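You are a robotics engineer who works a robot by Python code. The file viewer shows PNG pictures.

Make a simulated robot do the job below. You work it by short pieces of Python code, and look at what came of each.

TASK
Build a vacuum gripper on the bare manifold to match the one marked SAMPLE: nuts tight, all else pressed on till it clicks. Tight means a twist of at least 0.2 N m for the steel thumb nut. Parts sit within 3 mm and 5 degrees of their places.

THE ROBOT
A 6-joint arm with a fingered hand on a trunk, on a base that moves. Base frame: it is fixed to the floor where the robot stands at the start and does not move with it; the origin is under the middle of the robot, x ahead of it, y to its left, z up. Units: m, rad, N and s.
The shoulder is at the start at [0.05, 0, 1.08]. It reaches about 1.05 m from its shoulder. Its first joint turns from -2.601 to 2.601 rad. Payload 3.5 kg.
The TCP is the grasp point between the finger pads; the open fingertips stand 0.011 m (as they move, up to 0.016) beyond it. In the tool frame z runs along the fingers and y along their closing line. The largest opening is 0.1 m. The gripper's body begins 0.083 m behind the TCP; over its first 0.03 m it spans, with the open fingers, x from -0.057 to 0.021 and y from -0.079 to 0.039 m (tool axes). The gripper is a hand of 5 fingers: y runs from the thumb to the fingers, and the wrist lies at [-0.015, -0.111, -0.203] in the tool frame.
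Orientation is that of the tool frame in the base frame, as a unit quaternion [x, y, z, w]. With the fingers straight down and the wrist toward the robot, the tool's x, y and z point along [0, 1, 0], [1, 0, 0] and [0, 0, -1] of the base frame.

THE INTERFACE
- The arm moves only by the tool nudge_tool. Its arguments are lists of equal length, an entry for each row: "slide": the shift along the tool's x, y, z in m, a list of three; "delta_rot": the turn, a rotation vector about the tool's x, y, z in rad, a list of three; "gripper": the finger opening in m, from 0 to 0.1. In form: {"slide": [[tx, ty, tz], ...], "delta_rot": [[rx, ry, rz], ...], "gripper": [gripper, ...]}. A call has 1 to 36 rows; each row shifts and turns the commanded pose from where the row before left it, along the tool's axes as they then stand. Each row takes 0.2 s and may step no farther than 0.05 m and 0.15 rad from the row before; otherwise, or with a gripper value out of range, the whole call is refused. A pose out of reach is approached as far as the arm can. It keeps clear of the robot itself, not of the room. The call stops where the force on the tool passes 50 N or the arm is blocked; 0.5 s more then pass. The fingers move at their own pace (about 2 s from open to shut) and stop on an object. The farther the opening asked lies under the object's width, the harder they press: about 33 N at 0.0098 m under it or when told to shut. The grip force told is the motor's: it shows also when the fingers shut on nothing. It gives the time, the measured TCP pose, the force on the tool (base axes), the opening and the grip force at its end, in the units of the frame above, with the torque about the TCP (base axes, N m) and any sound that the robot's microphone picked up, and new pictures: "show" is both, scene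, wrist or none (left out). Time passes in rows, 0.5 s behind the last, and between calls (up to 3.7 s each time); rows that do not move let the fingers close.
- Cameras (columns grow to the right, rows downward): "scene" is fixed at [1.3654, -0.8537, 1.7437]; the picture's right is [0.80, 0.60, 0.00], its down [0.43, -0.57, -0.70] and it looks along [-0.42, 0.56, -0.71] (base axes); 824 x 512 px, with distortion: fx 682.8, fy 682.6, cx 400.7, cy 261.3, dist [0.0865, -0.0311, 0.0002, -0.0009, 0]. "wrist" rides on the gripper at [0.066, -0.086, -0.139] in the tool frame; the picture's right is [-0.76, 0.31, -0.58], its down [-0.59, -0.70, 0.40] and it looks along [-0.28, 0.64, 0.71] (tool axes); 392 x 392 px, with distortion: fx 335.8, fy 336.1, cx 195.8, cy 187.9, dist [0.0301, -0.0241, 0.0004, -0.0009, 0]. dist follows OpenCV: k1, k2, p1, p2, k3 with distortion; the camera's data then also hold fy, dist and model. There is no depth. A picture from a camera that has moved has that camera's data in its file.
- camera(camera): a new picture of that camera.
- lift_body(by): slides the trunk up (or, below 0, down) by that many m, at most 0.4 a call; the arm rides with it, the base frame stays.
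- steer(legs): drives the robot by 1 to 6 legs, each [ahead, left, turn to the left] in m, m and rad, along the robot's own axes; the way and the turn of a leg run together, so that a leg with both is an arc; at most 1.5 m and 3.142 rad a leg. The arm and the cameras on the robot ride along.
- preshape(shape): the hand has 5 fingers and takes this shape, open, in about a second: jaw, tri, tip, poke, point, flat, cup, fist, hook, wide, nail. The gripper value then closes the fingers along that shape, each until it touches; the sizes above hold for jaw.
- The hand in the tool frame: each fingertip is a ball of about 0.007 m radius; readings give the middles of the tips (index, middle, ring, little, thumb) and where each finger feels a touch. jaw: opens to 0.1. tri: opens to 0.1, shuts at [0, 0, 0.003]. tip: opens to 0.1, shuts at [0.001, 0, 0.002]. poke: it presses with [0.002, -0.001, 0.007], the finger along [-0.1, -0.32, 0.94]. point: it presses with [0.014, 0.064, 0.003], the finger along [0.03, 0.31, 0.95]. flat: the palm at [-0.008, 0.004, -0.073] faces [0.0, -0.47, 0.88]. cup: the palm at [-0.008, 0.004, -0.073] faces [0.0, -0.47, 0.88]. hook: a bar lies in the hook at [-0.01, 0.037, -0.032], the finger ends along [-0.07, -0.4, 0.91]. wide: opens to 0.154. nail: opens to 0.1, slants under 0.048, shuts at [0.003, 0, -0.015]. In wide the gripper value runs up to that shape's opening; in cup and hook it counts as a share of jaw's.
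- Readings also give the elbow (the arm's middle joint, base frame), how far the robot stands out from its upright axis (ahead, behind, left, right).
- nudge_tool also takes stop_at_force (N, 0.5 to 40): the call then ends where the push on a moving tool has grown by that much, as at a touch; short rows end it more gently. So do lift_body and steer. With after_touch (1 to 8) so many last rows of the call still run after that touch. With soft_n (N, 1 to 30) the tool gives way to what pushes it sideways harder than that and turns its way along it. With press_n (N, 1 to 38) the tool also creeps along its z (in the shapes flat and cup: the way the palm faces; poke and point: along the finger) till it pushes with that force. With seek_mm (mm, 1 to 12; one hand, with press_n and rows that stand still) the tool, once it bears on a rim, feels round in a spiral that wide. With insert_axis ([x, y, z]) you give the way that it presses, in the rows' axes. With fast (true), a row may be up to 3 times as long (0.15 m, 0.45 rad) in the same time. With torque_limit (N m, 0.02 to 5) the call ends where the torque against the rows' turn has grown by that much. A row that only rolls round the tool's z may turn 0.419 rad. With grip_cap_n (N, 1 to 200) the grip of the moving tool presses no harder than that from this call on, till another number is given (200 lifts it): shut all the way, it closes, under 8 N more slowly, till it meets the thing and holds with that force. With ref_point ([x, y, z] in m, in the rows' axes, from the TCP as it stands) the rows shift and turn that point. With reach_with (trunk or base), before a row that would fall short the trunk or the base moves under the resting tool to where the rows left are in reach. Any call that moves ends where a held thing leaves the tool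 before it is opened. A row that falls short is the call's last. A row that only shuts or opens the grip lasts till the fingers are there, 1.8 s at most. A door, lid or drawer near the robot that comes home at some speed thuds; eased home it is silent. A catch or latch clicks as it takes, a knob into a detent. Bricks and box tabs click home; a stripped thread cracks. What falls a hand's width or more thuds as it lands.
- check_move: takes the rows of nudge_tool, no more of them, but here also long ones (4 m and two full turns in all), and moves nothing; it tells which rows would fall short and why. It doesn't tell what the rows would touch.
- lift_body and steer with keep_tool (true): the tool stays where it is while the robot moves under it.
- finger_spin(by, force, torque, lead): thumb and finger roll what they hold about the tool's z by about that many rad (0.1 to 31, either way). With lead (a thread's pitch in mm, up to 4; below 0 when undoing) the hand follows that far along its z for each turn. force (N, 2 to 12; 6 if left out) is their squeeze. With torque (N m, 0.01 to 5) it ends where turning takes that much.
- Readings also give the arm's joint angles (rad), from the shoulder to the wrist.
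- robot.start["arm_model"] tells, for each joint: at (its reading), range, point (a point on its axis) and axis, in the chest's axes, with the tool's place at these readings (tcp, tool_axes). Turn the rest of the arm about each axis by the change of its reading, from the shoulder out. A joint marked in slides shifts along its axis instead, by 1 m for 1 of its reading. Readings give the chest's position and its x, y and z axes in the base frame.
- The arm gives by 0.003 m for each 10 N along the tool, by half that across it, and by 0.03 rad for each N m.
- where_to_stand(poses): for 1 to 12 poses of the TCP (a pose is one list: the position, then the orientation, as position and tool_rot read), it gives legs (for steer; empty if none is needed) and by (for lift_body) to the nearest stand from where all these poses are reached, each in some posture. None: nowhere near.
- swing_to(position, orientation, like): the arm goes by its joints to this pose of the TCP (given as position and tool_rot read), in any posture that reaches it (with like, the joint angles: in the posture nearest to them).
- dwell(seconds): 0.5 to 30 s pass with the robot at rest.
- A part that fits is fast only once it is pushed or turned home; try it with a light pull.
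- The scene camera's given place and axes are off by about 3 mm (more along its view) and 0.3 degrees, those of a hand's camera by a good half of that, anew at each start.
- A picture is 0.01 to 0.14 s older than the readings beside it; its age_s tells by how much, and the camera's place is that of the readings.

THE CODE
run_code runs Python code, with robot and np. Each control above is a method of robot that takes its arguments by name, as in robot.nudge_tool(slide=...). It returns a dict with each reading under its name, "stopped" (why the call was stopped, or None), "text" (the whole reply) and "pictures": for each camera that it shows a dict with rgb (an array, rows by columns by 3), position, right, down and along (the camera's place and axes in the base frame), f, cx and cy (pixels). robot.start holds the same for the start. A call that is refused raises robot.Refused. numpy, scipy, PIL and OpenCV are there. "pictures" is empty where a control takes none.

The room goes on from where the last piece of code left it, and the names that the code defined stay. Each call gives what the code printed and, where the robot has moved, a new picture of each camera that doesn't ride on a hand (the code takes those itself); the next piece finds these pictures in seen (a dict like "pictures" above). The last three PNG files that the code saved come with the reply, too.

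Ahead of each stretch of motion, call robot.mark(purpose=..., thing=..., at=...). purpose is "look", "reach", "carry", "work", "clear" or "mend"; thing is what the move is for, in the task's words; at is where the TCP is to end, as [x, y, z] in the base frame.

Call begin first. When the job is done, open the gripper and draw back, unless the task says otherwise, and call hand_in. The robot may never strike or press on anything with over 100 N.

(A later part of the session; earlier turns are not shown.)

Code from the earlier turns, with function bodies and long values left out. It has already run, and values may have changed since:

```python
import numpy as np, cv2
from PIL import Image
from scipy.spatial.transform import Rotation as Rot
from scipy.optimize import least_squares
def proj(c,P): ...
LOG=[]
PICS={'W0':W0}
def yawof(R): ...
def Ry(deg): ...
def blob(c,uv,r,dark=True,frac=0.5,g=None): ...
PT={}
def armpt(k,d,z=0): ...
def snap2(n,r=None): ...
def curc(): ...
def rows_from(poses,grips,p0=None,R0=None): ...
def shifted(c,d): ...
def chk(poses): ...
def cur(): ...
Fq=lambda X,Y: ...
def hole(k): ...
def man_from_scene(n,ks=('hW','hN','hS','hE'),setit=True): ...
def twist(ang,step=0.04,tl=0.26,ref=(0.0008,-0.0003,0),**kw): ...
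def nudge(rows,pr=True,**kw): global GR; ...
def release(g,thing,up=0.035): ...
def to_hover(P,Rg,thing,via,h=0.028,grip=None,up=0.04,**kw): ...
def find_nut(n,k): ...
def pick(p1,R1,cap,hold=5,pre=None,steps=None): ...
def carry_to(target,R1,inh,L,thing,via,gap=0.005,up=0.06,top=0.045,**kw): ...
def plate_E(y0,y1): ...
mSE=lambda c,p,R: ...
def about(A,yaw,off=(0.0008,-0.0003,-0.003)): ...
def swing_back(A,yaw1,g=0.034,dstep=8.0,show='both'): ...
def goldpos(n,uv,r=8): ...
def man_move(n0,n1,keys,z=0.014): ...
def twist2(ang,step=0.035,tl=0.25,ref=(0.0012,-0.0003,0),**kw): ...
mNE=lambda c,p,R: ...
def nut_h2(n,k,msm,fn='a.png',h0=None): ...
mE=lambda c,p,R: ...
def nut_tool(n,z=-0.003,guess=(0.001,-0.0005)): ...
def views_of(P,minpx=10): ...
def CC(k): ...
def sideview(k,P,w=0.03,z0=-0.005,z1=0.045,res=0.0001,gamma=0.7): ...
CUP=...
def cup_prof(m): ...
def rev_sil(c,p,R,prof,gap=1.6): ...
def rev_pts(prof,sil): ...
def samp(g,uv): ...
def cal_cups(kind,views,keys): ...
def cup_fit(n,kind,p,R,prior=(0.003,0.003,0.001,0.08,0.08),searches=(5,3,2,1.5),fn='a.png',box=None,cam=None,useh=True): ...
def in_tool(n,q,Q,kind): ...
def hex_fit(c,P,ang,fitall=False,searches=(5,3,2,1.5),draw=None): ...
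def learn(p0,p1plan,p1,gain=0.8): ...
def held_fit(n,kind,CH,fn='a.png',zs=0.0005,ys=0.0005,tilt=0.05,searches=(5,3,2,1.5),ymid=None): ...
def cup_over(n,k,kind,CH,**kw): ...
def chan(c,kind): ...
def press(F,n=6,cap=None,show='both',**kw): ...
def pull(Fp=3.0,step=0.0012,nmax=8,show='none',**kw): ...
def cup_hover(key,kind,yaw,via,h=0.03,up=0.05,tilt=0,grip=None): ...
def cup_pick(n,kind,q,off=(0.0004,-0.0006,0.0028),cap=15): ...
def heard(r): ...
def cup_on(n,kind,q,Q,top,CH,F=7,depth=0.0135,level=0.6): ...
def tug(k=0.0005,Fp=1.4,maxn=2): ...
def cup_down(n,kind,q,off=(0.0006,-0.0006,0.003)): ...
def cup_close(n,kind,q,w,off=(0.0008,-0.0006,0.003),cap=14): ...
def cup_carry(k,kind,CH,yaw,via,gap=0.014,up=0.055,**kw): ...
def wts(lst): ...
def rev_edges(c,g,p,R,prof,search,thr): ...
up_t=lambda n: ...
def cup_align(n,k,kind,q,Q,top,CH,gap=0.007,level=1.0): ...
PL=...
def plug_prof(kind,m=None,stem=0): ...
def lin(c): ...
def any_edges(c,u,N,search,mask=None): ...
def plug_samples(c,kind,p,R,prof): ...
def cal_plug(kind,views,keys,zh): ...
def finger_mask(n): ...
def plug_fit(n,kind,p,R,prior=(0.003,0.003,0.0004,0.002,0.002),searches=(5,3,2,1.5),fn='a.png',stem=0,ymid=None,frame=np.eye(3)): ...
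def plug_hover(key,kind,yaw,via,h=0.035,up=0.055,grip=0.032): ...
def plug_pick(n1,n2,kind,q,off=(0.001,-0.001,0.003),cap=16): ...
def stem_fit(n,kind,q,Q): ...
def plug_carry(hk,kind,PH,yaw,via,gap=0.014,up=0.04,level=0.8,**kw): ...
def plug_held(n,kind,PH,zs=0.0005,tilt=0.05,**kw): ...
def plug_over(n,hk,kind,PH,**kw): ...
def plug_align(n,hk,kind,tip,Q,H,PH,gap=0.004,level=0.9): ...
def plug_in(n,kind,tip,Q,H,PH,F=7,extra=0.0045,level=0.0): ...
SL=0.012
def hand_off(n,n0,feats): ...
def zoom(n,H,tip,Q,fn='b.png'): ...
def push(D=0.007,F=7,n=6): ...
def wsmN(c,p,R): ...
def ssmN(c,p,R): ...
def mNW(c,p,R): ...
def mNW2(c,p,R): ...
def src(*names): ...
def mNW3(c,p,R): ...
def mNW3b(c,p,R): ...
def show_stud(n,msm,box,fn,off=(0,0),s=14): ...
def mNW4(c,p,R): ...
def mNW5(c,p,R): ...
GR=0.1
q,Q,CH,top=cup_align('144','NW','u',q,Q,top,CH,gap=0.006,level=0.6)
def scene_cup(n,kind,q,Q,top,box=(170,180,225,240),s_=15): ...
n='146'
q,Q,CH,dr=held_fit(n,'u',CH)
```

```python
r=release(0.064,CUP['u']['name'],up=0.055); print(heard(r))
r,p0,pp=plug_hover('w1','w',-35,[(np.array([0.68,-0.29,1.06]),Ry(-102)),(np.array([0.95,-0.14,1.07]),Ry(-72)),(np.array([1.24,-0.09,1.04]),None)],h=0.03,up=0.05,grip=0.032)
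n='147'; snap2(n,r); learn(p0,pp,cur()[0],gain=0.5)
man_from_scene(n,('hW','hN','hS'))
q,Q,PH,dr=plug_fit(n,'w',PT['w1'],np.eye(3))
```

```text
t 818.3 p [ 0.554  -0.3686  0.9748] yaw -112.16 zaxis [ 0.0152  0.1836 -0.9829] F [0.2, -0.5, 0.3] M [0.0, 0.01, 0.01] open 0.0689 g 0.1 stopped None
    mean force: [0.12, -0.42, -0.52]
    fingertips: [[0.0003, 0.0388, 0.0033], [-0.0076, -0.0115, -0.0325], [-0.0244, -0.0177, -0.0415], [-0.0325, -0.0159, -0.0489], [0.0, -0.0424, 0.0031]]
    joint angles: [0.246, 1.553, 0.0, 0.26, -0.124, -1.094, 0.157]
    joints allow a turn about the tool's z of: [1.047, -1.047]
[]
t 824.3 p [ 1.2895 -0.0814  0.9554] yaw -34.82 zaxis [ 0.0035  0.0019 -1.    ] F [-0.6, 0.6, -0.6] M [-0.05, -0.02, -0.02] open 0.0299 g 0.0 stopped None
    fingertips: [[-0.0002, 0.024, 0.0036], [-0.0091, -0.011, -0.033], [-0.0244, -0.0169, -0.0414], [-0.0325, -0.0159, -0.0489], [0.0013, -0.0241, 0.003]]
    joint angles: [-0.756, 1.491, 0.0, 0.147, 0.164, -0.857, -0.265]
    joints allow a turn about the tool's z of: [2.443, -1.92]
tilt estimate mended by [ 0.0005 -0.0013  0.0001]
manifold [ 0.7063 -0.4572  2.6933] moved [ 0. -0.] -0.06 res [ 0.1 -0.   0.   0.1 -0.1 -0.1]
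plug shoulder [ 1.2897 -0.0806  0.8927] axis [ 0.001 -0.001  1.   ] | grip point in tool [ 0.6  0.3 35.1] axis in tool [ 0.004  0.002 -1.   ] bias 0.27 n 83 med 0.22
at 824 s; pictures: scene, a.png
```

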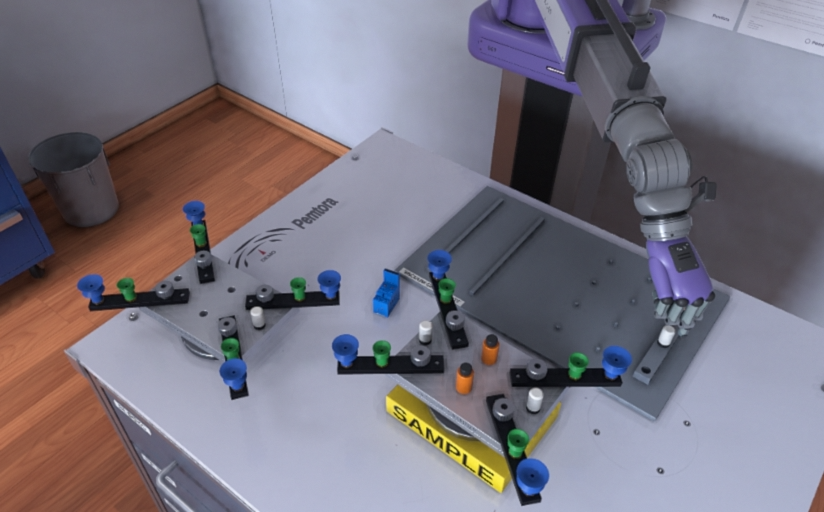

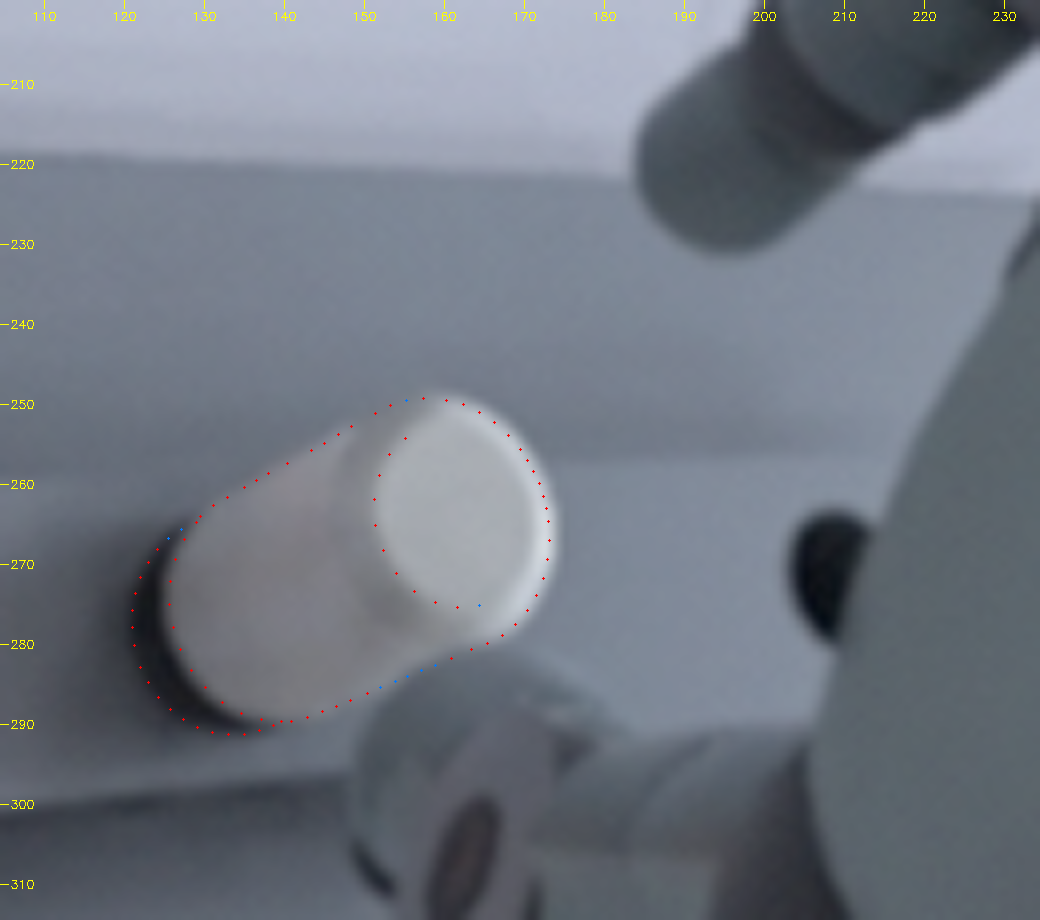

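```python
q,Q,PH=plug_pick('148','149','w',q,off=(0.0008,-0.0003,0.003),cap=10)
```

```text
t 825.6 p [ 1.2897 -0.0822  0.9223] yaw -34.82 zaxis [ 0.0035  0.0019 -1.    ] F [0.0, -0.7, -0.5] M [0.0, 0.0, 0.0] open 0.0299 g 0.0 stopped None
    fingertips: [[-0.0002, 0.024, 0.0036], [-0.0091, -0.011, -0.033], [-0.0244, -0.0169, -0.0414], [-0.0325, -0.0159, -0.0489], [0.0013, -0.0241, 0.003]]
    joint angles: [-0.757, 1.438, 0.0, 0.152, 0.171, -0.806, -0.276]
    joints allow a turn about the tool's z of: [2.443, -1.92]
plug shoulder [ 1.2893 -0.081   0.8931] axis [-0.    -0.001  1.   ] | grip point in tool [ 0.3 -0.9  2.1] axis in tool [ 0.003  0.003 -1.   ] bias -0.11 n 92 med 0.25
t 828.3 p [ 1.2896 -0.0821  0.9224] yaw -34.82 zaxis [ 0.0035  0.0019 -1.    ] F [-0.2, 0.9, -0.3] M [0.03, 0.01, 0.0] open 0.0142 g 10.0 stopped None
    mean force: [-0.07, -0.08, -0.19]
    fingertips: [[0.0004, 0.0127, 0.0035], [-0.0082, -0.0156, -0.0476], [-0.0232, -0.0201, -0.0543], [-0.0318, -0.0172, -0.0619], [0.0002, -0.0148, 0.0025]]
    touch: [[0.0004, 0.0077, 0.0027], -, -, -, [0.0005, -0.0089, 0.0027]]
    joint angles: [-0.757, 1.438, 0.0, 0.152, 0.171, -0.808, -0.274]
    joints allow a turn about the tool's z of: [2.443, -1.92]
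plug shoulder [ 1.2894 -0.0803  0.8937] axis [ 0.016 -0.022  1.   ] | grip point in tool [ 0.7 -0.4  1.6] axis in tool [-0.006  0.028 -1.   ] bias -0.01 n 79 med 0.25
at 828 s; pictures: scene, b.png, a.png
```

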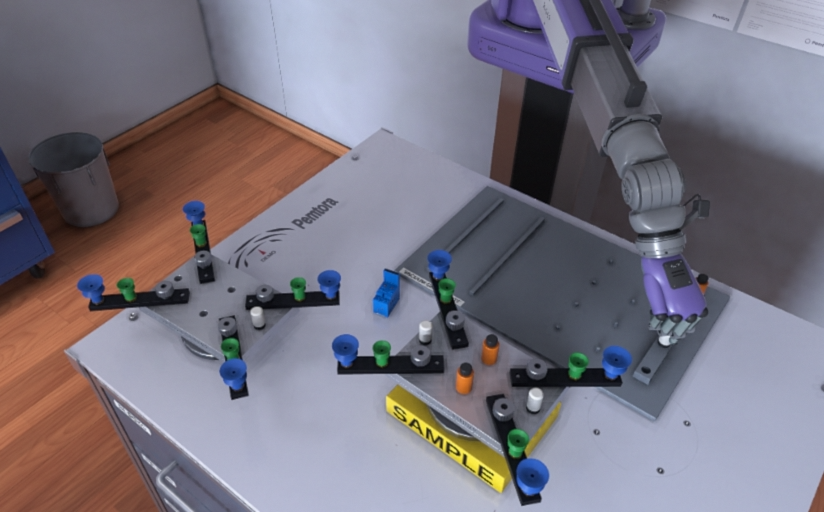

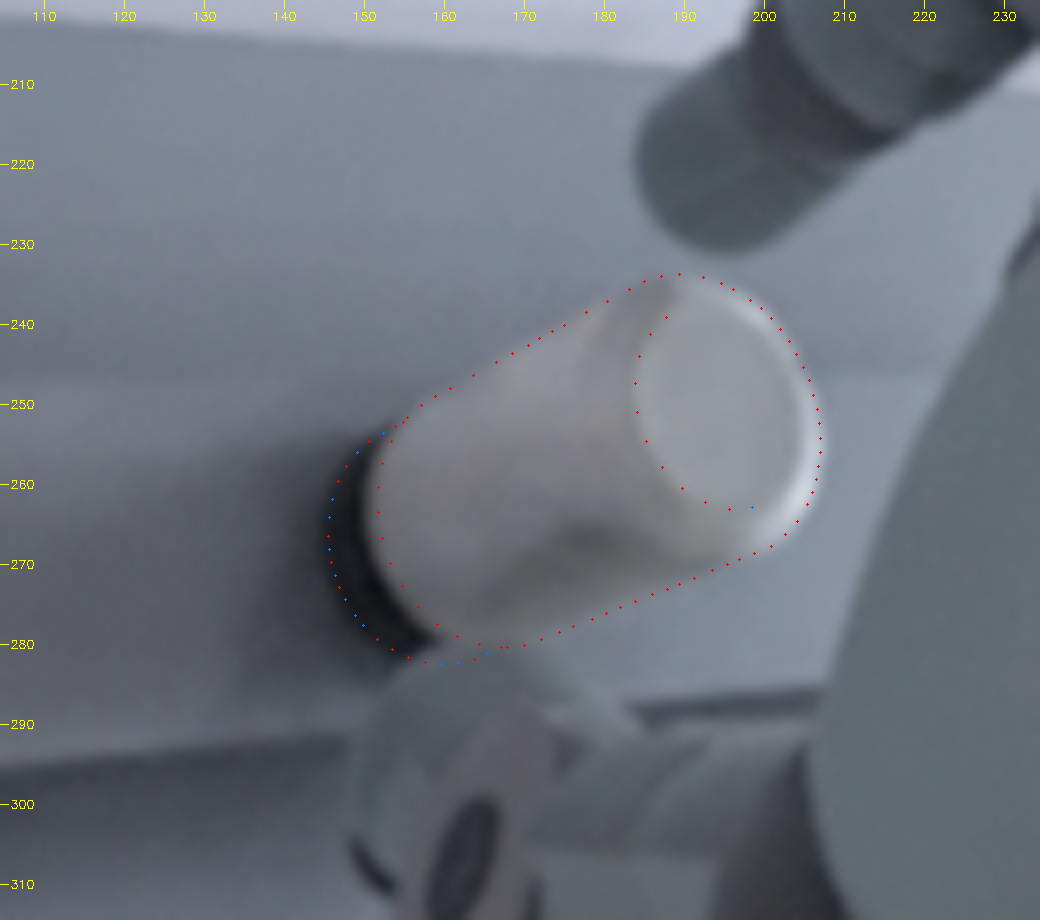

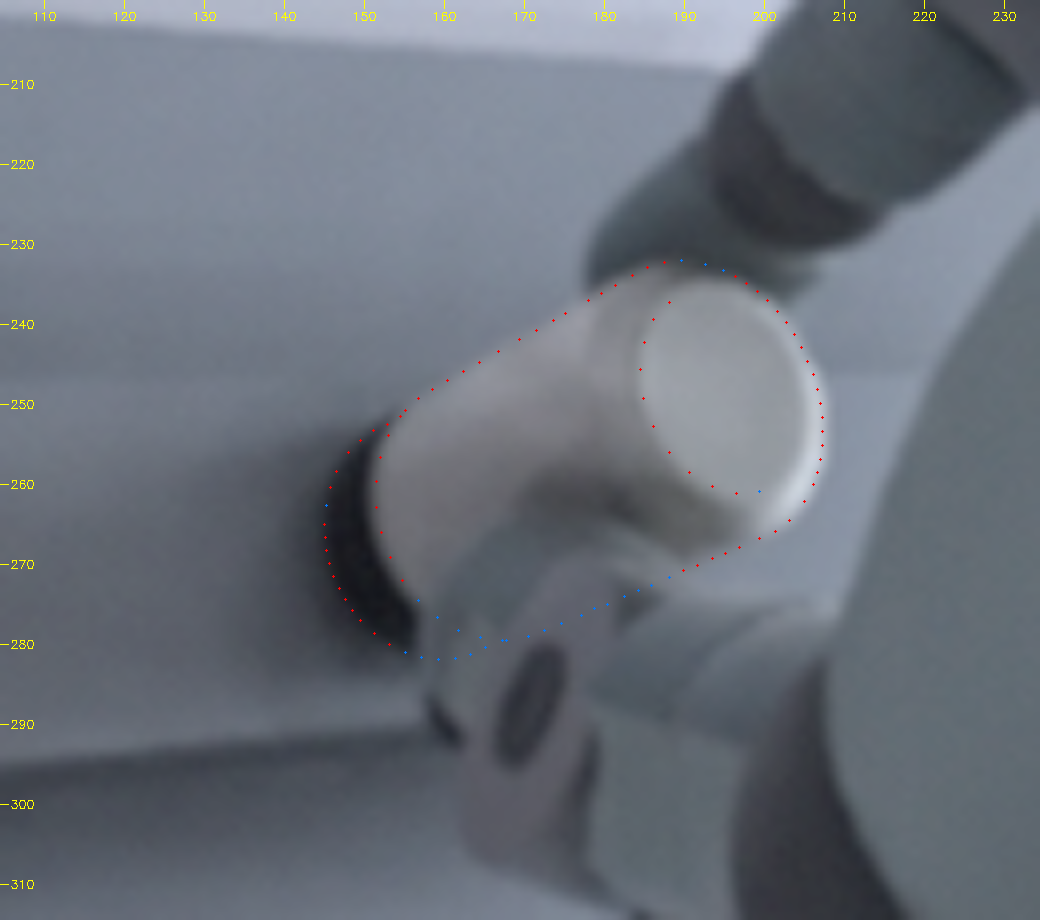

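```python
r,p0,pp=plug_carry('hW','w',PH,-90,[(np.array([1.20,-0.095,1.045]),Ry(-42)),(np.array([0.92,-0.18,1.075]),Ry(-68)),(np.array([0.69,-0.39,1.07]),None)],up=0.055)
n='150'; snap2(n,r); learn(p0,pp,cur()[0],gain=0.5)
tip,Q,PH,H=plug_over(n,'hW','w',PH)
```

```text
t 834.4 p [ 0.6171 -0.4609  0.9867] yaw -90.11 zaxis [-0.006  -0.018  -0.9998] F [0.3, -0.4, 0.5] M [-0.01, 0.02, -0.05] open 0.0141 g 9.3 stopped None
    fingertips: [[0.0004, 0.0127, 0.0035], [-0.008, -0.0146, -0.049], [-0.0228, -0.0198, -0.0548], [-0.0323, -0.0167, -0.0635], [0.0002, -0.0148, 0.0025]]
    touch: [[0.0004, 0.0085, 0.0033], -, -, -, [-0.0005, -0.0089, 0.0027]]
    joint angles: [0.201, 1.545, 0.0, 0.3, 0.147, -0.892, -0.244]
    joints allow a turn about the tool's z of: [1.047, -0.524]
tilt estimate mended by [ 0.0001 -0.0004 -0.0009]
plug shoulder [ 0.6181 -0.4602  0.9575] axis [0.012 0.012 1.   ] | grip point in tool [ 1.1 -0.6  1.6] axis in tool [ 0.007  0.007 -1.   ] bias 0.17 n 78 med 0.20
hole off [-0.75  1.06 -0.13] n 23 | tip - hole [ 0.1  -0.13 13.36]
at 834 s; pictures: scene, a.png
```

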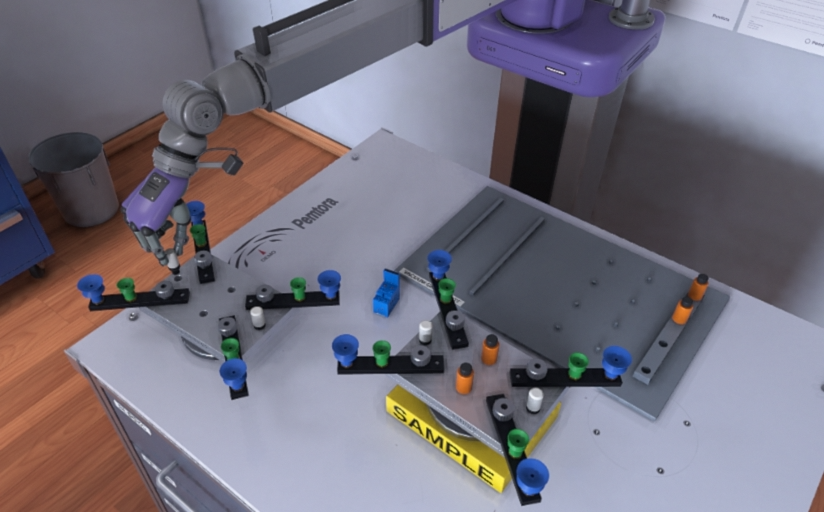

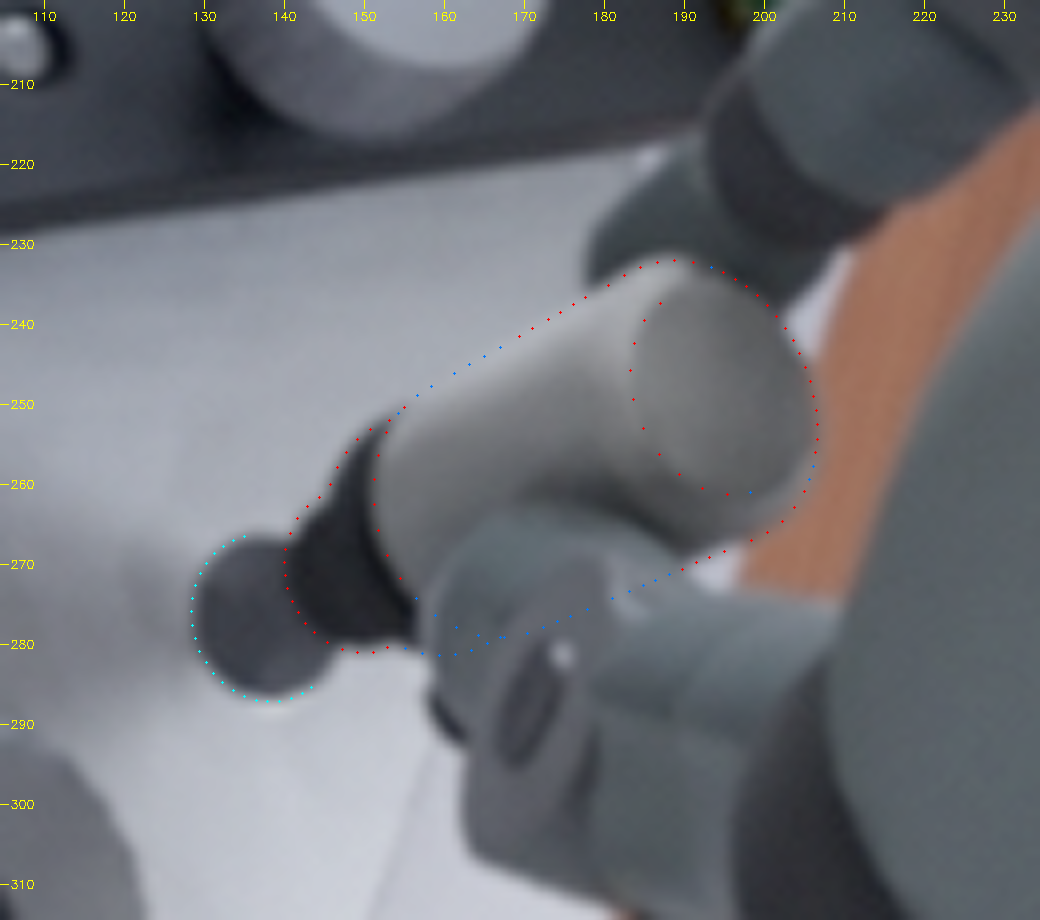

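```python
tip,Q,PH,H=plug_align('151','hW','w',tip,Q,H,PH,gap=0.003,level=0.6)
zoom('151',H,tip,Q)
```

```text
t 835.7 p [ 0.619 -0.461  0.976] yaw -90.12 zaxis [ 0.002  -0.014  -0.9999] F [-0.4, 0.0, 0.3] M [0.01, 0.0, 0.0] open 0.0141 g 9.5 stopped None
    fingertips: [[0.0004, 0.0127, 0.0035], [-0.008, -0.0146, -0.049], [-0.0228, -0.0198, -0.0548], [-0.0323, -0.0167, -0.0635], [0.0002, -0.0148, 0.0025]]
    touch: [[0.0005, 0.0077, 0.0026], -, -, -, [-0.0003, -0.0091, 0.0037]]
    joint angles: [0.202, 1.532, 0.0, 0.302, 0.154, -0.887, -0.248]
    joints allow a turn about the tool's z of: [1.047, -0.524]
plug shoulder [ 0.6203 -0.4591  0.9473] axis [-0.025 -0.03   0.999] | grip point in tool [ 1.3 -0.8  1.5] axis in tool [-0.022  0.043 -0.999] bias 0.05 n 75 med 0.26
hole off [0. 0. 0.] n 0 | tip - hole [1.94 2.52 3.21]
at 836 s; pictures: scene, a.png, b.png
```

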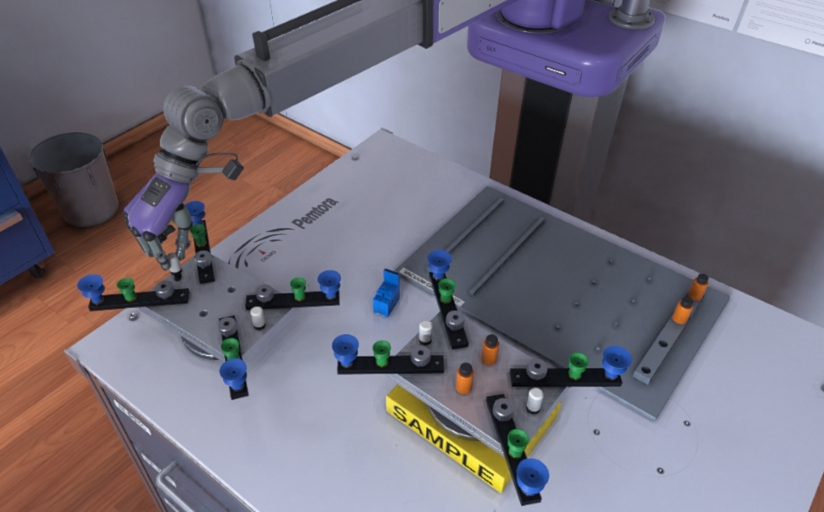

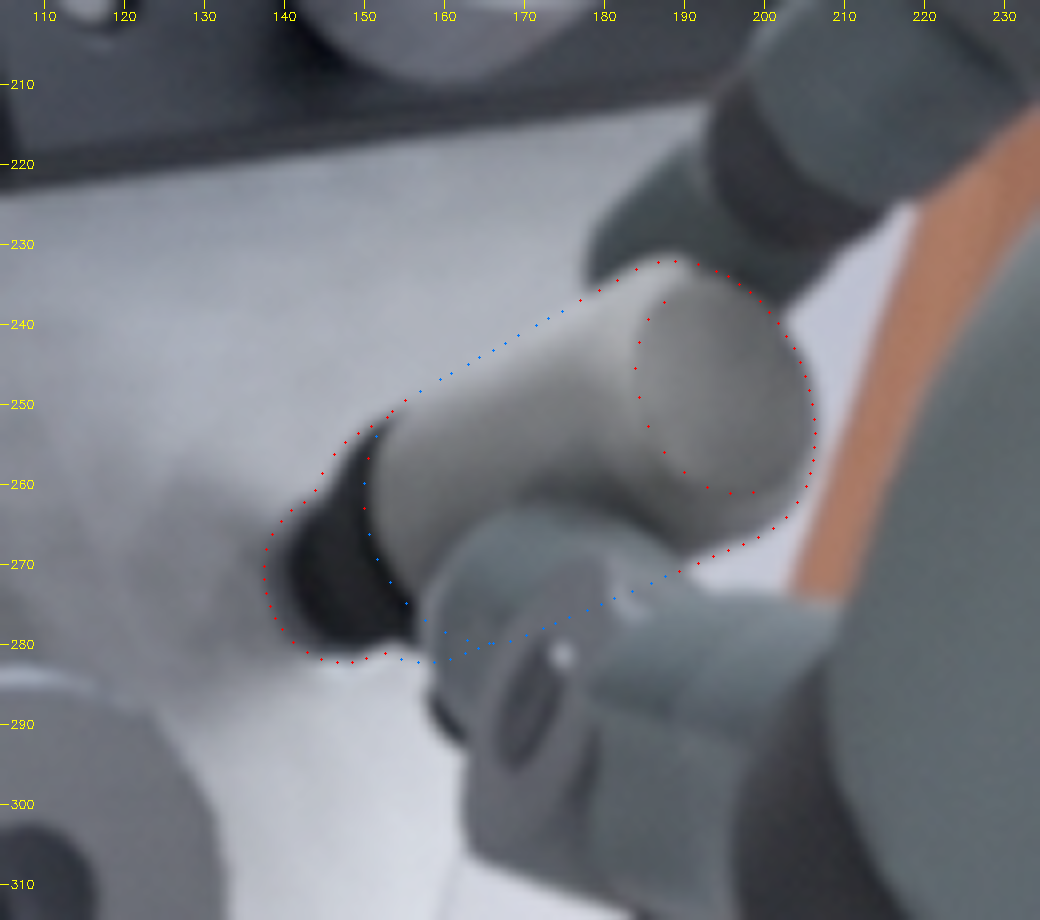

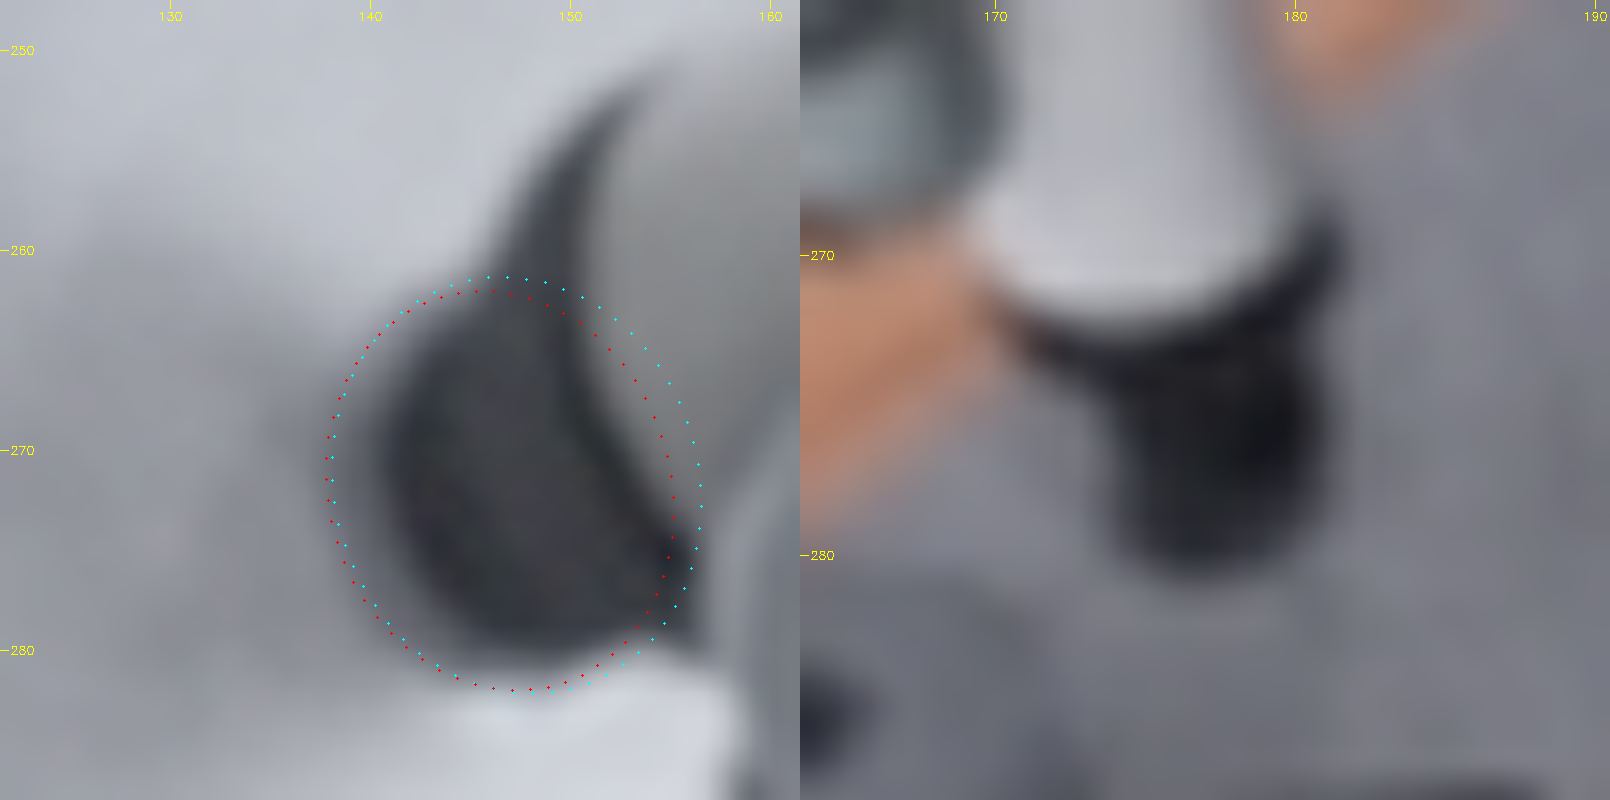

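```python
PH0=(np.array([0.0007,-0.0004,0.0286]),np.diag([1.,-1,-1]))
tip0,Q0,PH,H0=plug_over('150','hW','w',PH0)
P_=PICS['W151']; tip=P_['tcp']+P_['Rt']@(PH[0]+PH[1]@[0,0,-SL]); Q=P_['Rt']@PH[1]
print('model hole',np.round((tip-hole('hW'))*1000,2),'axis',Q[:,2])
feats=[(hole('hS'),9),(armpt('SW',0.0228,0.031),7),(armpt('NW',0.0228,0.031),9)]
for f_ in feats: print(proj(CC('W151'),f_[0]),proj(CC('W150'),f_[0]))
Image.fromarray(PICS['W151']['rgb']).resize((980,980),Image.BICUBIC).save('b.png')
```

```text
plug shoulder [ 0.6181 -0.4602  0.9575] axis [0.012 0.011 1.   ] | grip point in tool [ 1.1 -0.6  1.5] axis in tool [ 0.008  0.008 -1.   ] bias 0.14 n 78 med 0.19
hole off [-0.75  1.06 -0.13] n 23 | tip - hole [ 0.07 -0.12 13.39]
model hole [0.64 0.91 3.12] axis [0.0046 0.0054 1.    ]
[[ 40.2749 152.9657]] [[ 33.8946 159.4677]]
[[166.3223 181.7304]] [[156.1905 187.5777]]
[[108.2604 312.682 ]] [[ 97.6301 314.4361]]
at 836 s; pictures: a.png, b.png
```

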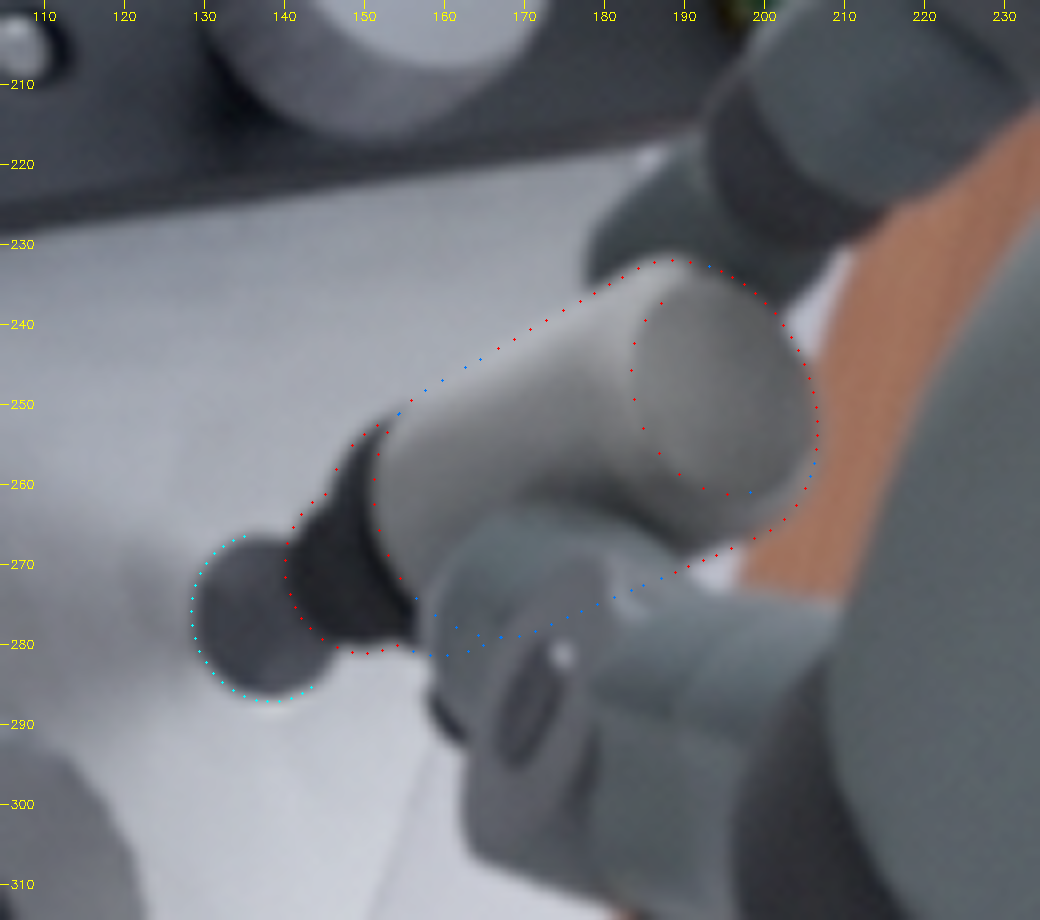

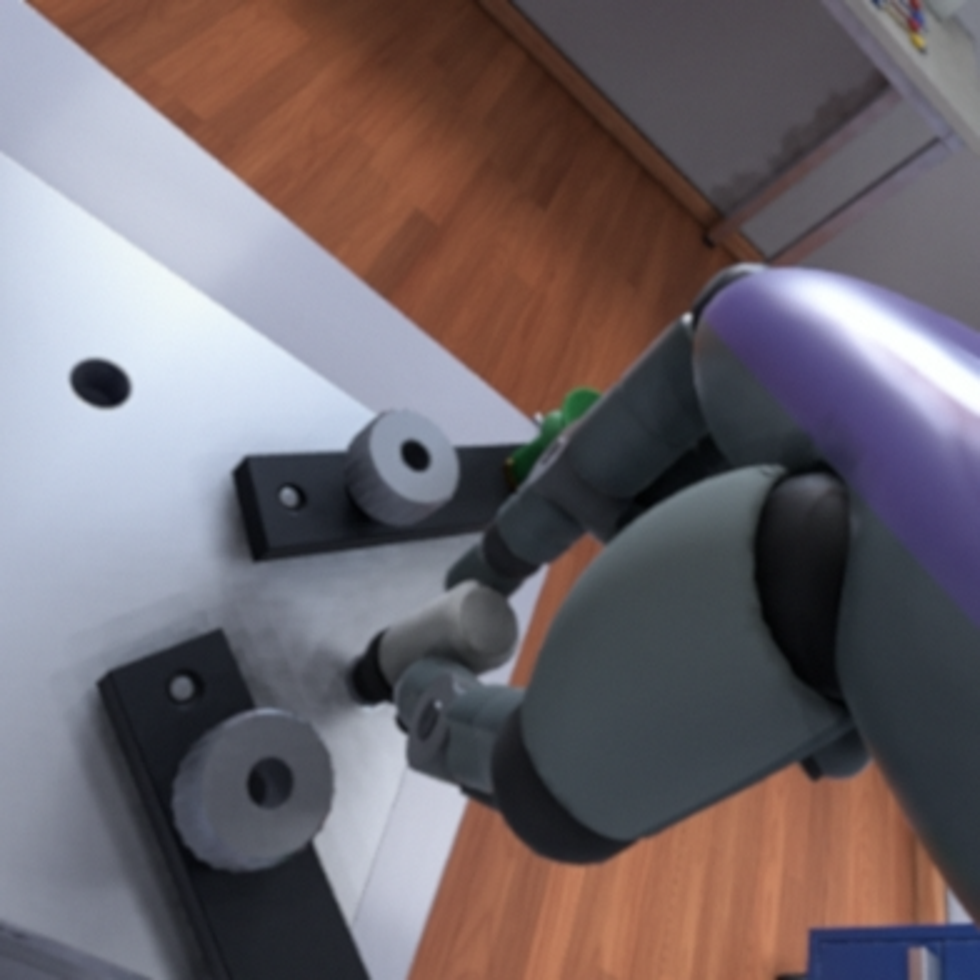

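```python
def abs_off(n,feats,extra=()):
    c=CC('W'+n); U=[np.array(blob(c,blob(c,proj(c,P)[0],r+2),r)) for P,r in feats]; X=[P for P,r in feats]
    for P,u in extra: X.append(P); U.append(u)
    s=least_squares(lambda d:np.concatenate([(proj(shifted(c,d),P)[0]-u)/0.25 for P,u in zip(X,U)]+[d/0.001]),np.zeros(3),x_scale=1e-3); print(n,'hand off',np.round(s.x*1000,2),'res',np.round(s.fun[:-3]*0.25,2)); return s.x
feats=[(hole('hS'),17),(armpt('SW',0.0228,0.0308),10),(armpt('NW',0.0228,0.0308),14)]
d0=abs_off('150',feats,[(hole('hW'),proj(CC('W150'),H0)[0])]); print('tip-hole 150',np.round((tip0+d0-hole('hW'))*1000,2))
d1=abs_off('151',feats); print('tip-hole 151',np.round((tip+d1-hole('hW'))*1000,2))
dr_=hand_off('151','150',feats); print('rel',np.round((tip+dr_-H0)*1000,2))
zoom('151',hole('hW')-d1,tip,Q)
```

```text
150 hand off [ 0.74 -0.95  0.25] res [ 0.17 -0.1  -0.01 -0.   -0.02  0.1  -0.14 -0.07]
tip-hole 150 [ 0.05 -0.01 13.64]
151 hand off [-0.21  0.1   0.37] res [ 0.13 -0.05 -0.07 -0.07 -0.04  0.09]
tip-hole 151 [0.43 1.01 3.5 ]
151 hand off [-0.94  1.02  0.08] res [-0.01  0.04 -0.02 -0.06  0.02  0.02]
rel [0.46 0.88 3.2 ]
at 836 s; pictures: b.png
```

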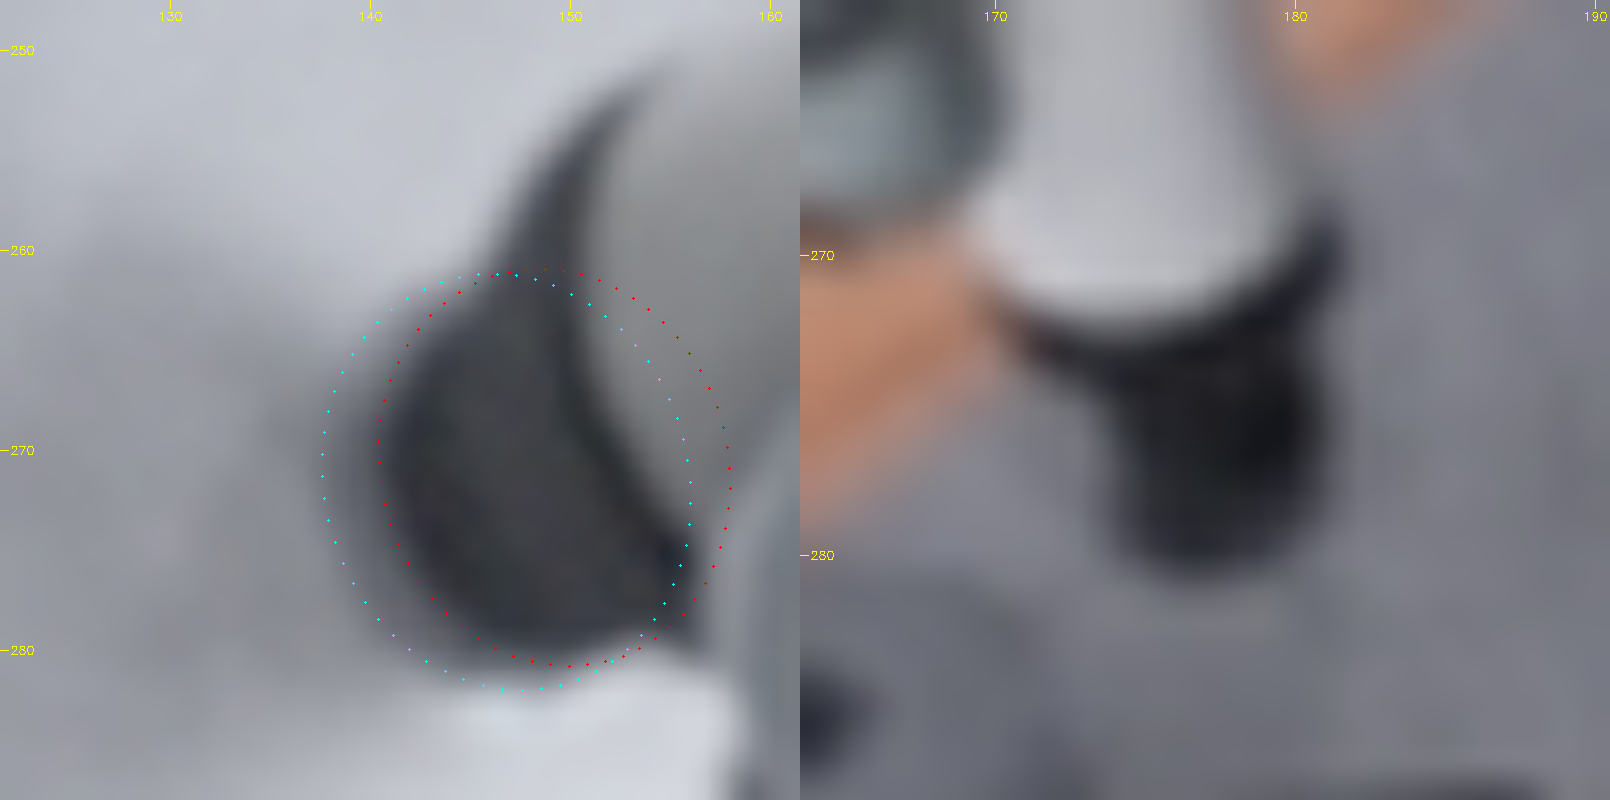

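```python
p,R=curc(); d=np.array([-0.00025,-0.0006,0])
robot.mark(purpose='work',thing='white plug',at=[float(p[0]+d[0]),float(p[1]+d[1]),float(p[2]-0.015)])
poses=[(p+d+[0,0,-0.0005],R)]+[(p+d+[0,0,-0.0005-0.001*(i+1)],R) for i in range(11)]
r=nudge(rows_from(poses,[GR]*len(poses)),stop_at_force=3,show='both')
n='152'; snap2(n,r); P_=PICS['W'+n]; tip=P_['tcp']+P_['Rt']@(PH[0]+PH[1]@[0,0,-SL]); Q=P_['Rt']@PH[1]
d1=abs_off(n,feats); print('tip-hole',np.round((tip+d1-hole('hW'))*1000,2)); zoom(n,hole('hW')-d1,tip,Q)
```

```text
t 838.5 p [ 0.6191 -0.4614  0.9658] yaw -90.12 zaxis [ 0.002  -0.014  -0.9999] F [-0.1, -0.3, -0.5] M [-0.02, 0.04, 0.0] open 0.0141 g 9.7 stopped None
    fingertips: [[0.0004, 0.0127, 0.0035], [-0.008, -0.0146, -0.049], [-0.0228, -0.0198, -0.0548], [-0.0323, -0.0167, -0.0635], [-0.0003, -0.0149, 0.0018]]
    touch: [[0.0012, 0.0083, 0.0033], -, -, -, [0.0005, -0.0084, 0.0019]]
    joint angles: [0.202, 1.518, 0.0, 0.304, 0.157, -0.873, -0.251]
    joints allow a turn about the tool's z of: [1.047, -0.524]
152 hand off [-0.71 -0.97 -0.22] res [ 0.23 -0.1  -0.12  0.02 -0.07  0.06]
tip-hole [ 0.05 -0.32 -7.36]
at 838 s; pictures: scene, b.png
```

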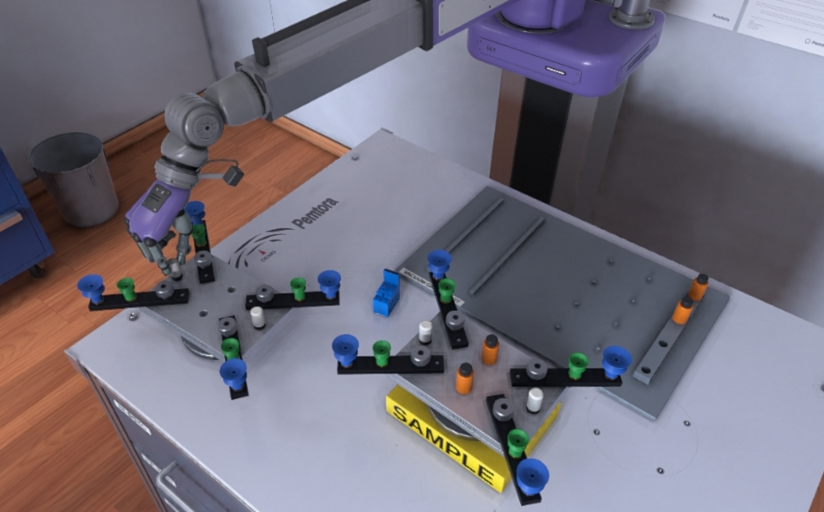

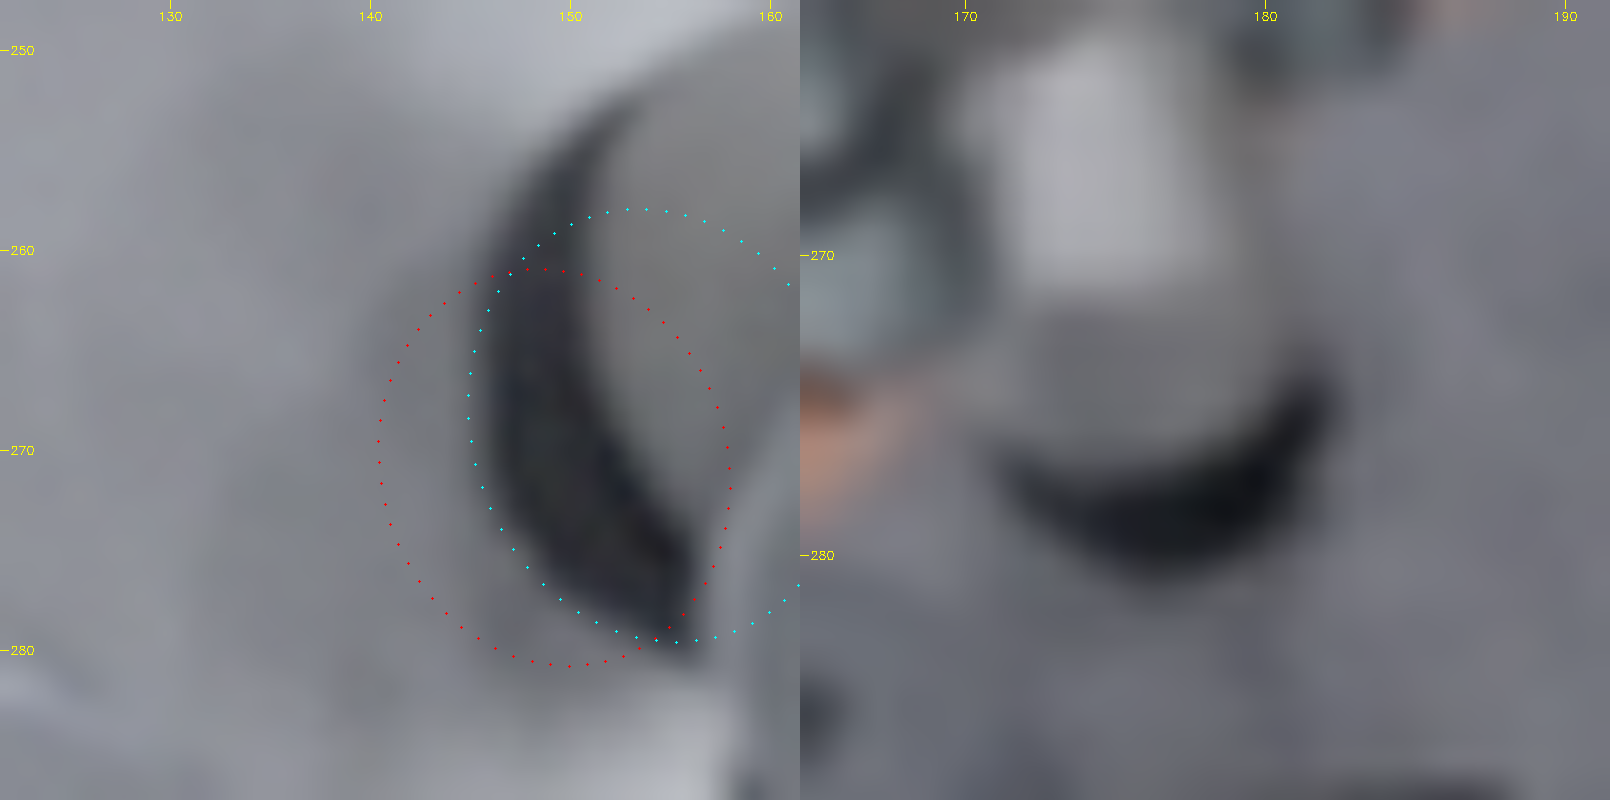

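```python
r=push(0.009,6.5,n=7); print(heard(r))
n='153'; snap2(n,r); d1=abs_off(n,feats); q,Q,PH2,dr=plug_held(n,'w',PH,zs=0.001); print('shoulder-hole',np.round((q+d1-hole('hW'))*1000,2))
if heard(r):
    r,F=tug(k=0.0007,maxn=3)
    n='154'; snap2(n); d1=abs_off(n,feats); q,Q,PH2,dr=plug_held(n,'w',PH,zs=0.001); print('shoulder-hole',np.round((q+d1-hole('hW'))*1000,2))
```

```text
t 840.5 p [ 0.618  -0.4622  0.9616] yaw -90.12 zaxis [ 0.002  -0.014  -0.9999] F [-0.6, 1.2, 1.7] M [-0.03, -0.01, 0.06] open 0.014 g 9.9 stopped stopped in row 7: the force on the tool changed by as much as was asked; the commanded pose now lies on the row's line, as far along as the tool got
    fingertips: [[0.0004, 0.0127, 0.0035], [-0.008, -0.0146, -0.049], [-0.0228, -0.0198, -0.0548], [-0.0323, -0.0167, -0.0635], [-0.0003, -0.0149, 0.0018]]
    touch: [[0.0012, 0.008, 0.0034], -, -, -, [0.0013, -0.009, 0.0029]]
    joint angles: [0.204, 1.513, 0.0, 0.304, 0.159, -0.867, -0.255]
    joints allow a turn about the tool's z of: [1.047, -0.524]
    heard: snap
    stopped in row 7: the force on the tool changed by as much as was asked; the commanded pose now lies on the row's line, as far along as the tool got
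['heard: snap']
153 hand off [-0.86 -0.15 -0.63] res [ 0.11  0.01 -0.09 -0.04 -0.01  0.03]
plug shoulder [ 0.6193 -0.4618  0.9333] axis [-0.006  0.023  1.   ] | grip point in tool [ 1.2 -0.4  1. ] axis in tool [-0.003 -0.008 -1.   ] bias -0.07 n 76 med 0.19
shoulder-hole [-0.13 -0.69  0.52]
rose 2.2 mm, force [-1.8 -0.2 -0.8] [-2.0, -0.6, -0.8] z 0.9621 [] None
154 hand off [-0.73 -0.29 -0.76] res [ 0.2   0.   -0.08 -0.06 -0.09  0.05]
plug shoulder [ 0.6193 -0.4616  0.9334] axis [-0.011  0.02   1.   ] | grip point in tool [ 0.7 -0.4  1.6] axis in tool [-0.007 -0.006 -1.   ] bias -0.08 n 80 med 0.24
shoulder-hole [-0.02 -0.57  0.48]
at 841 s; pictures: scene, a.png
```

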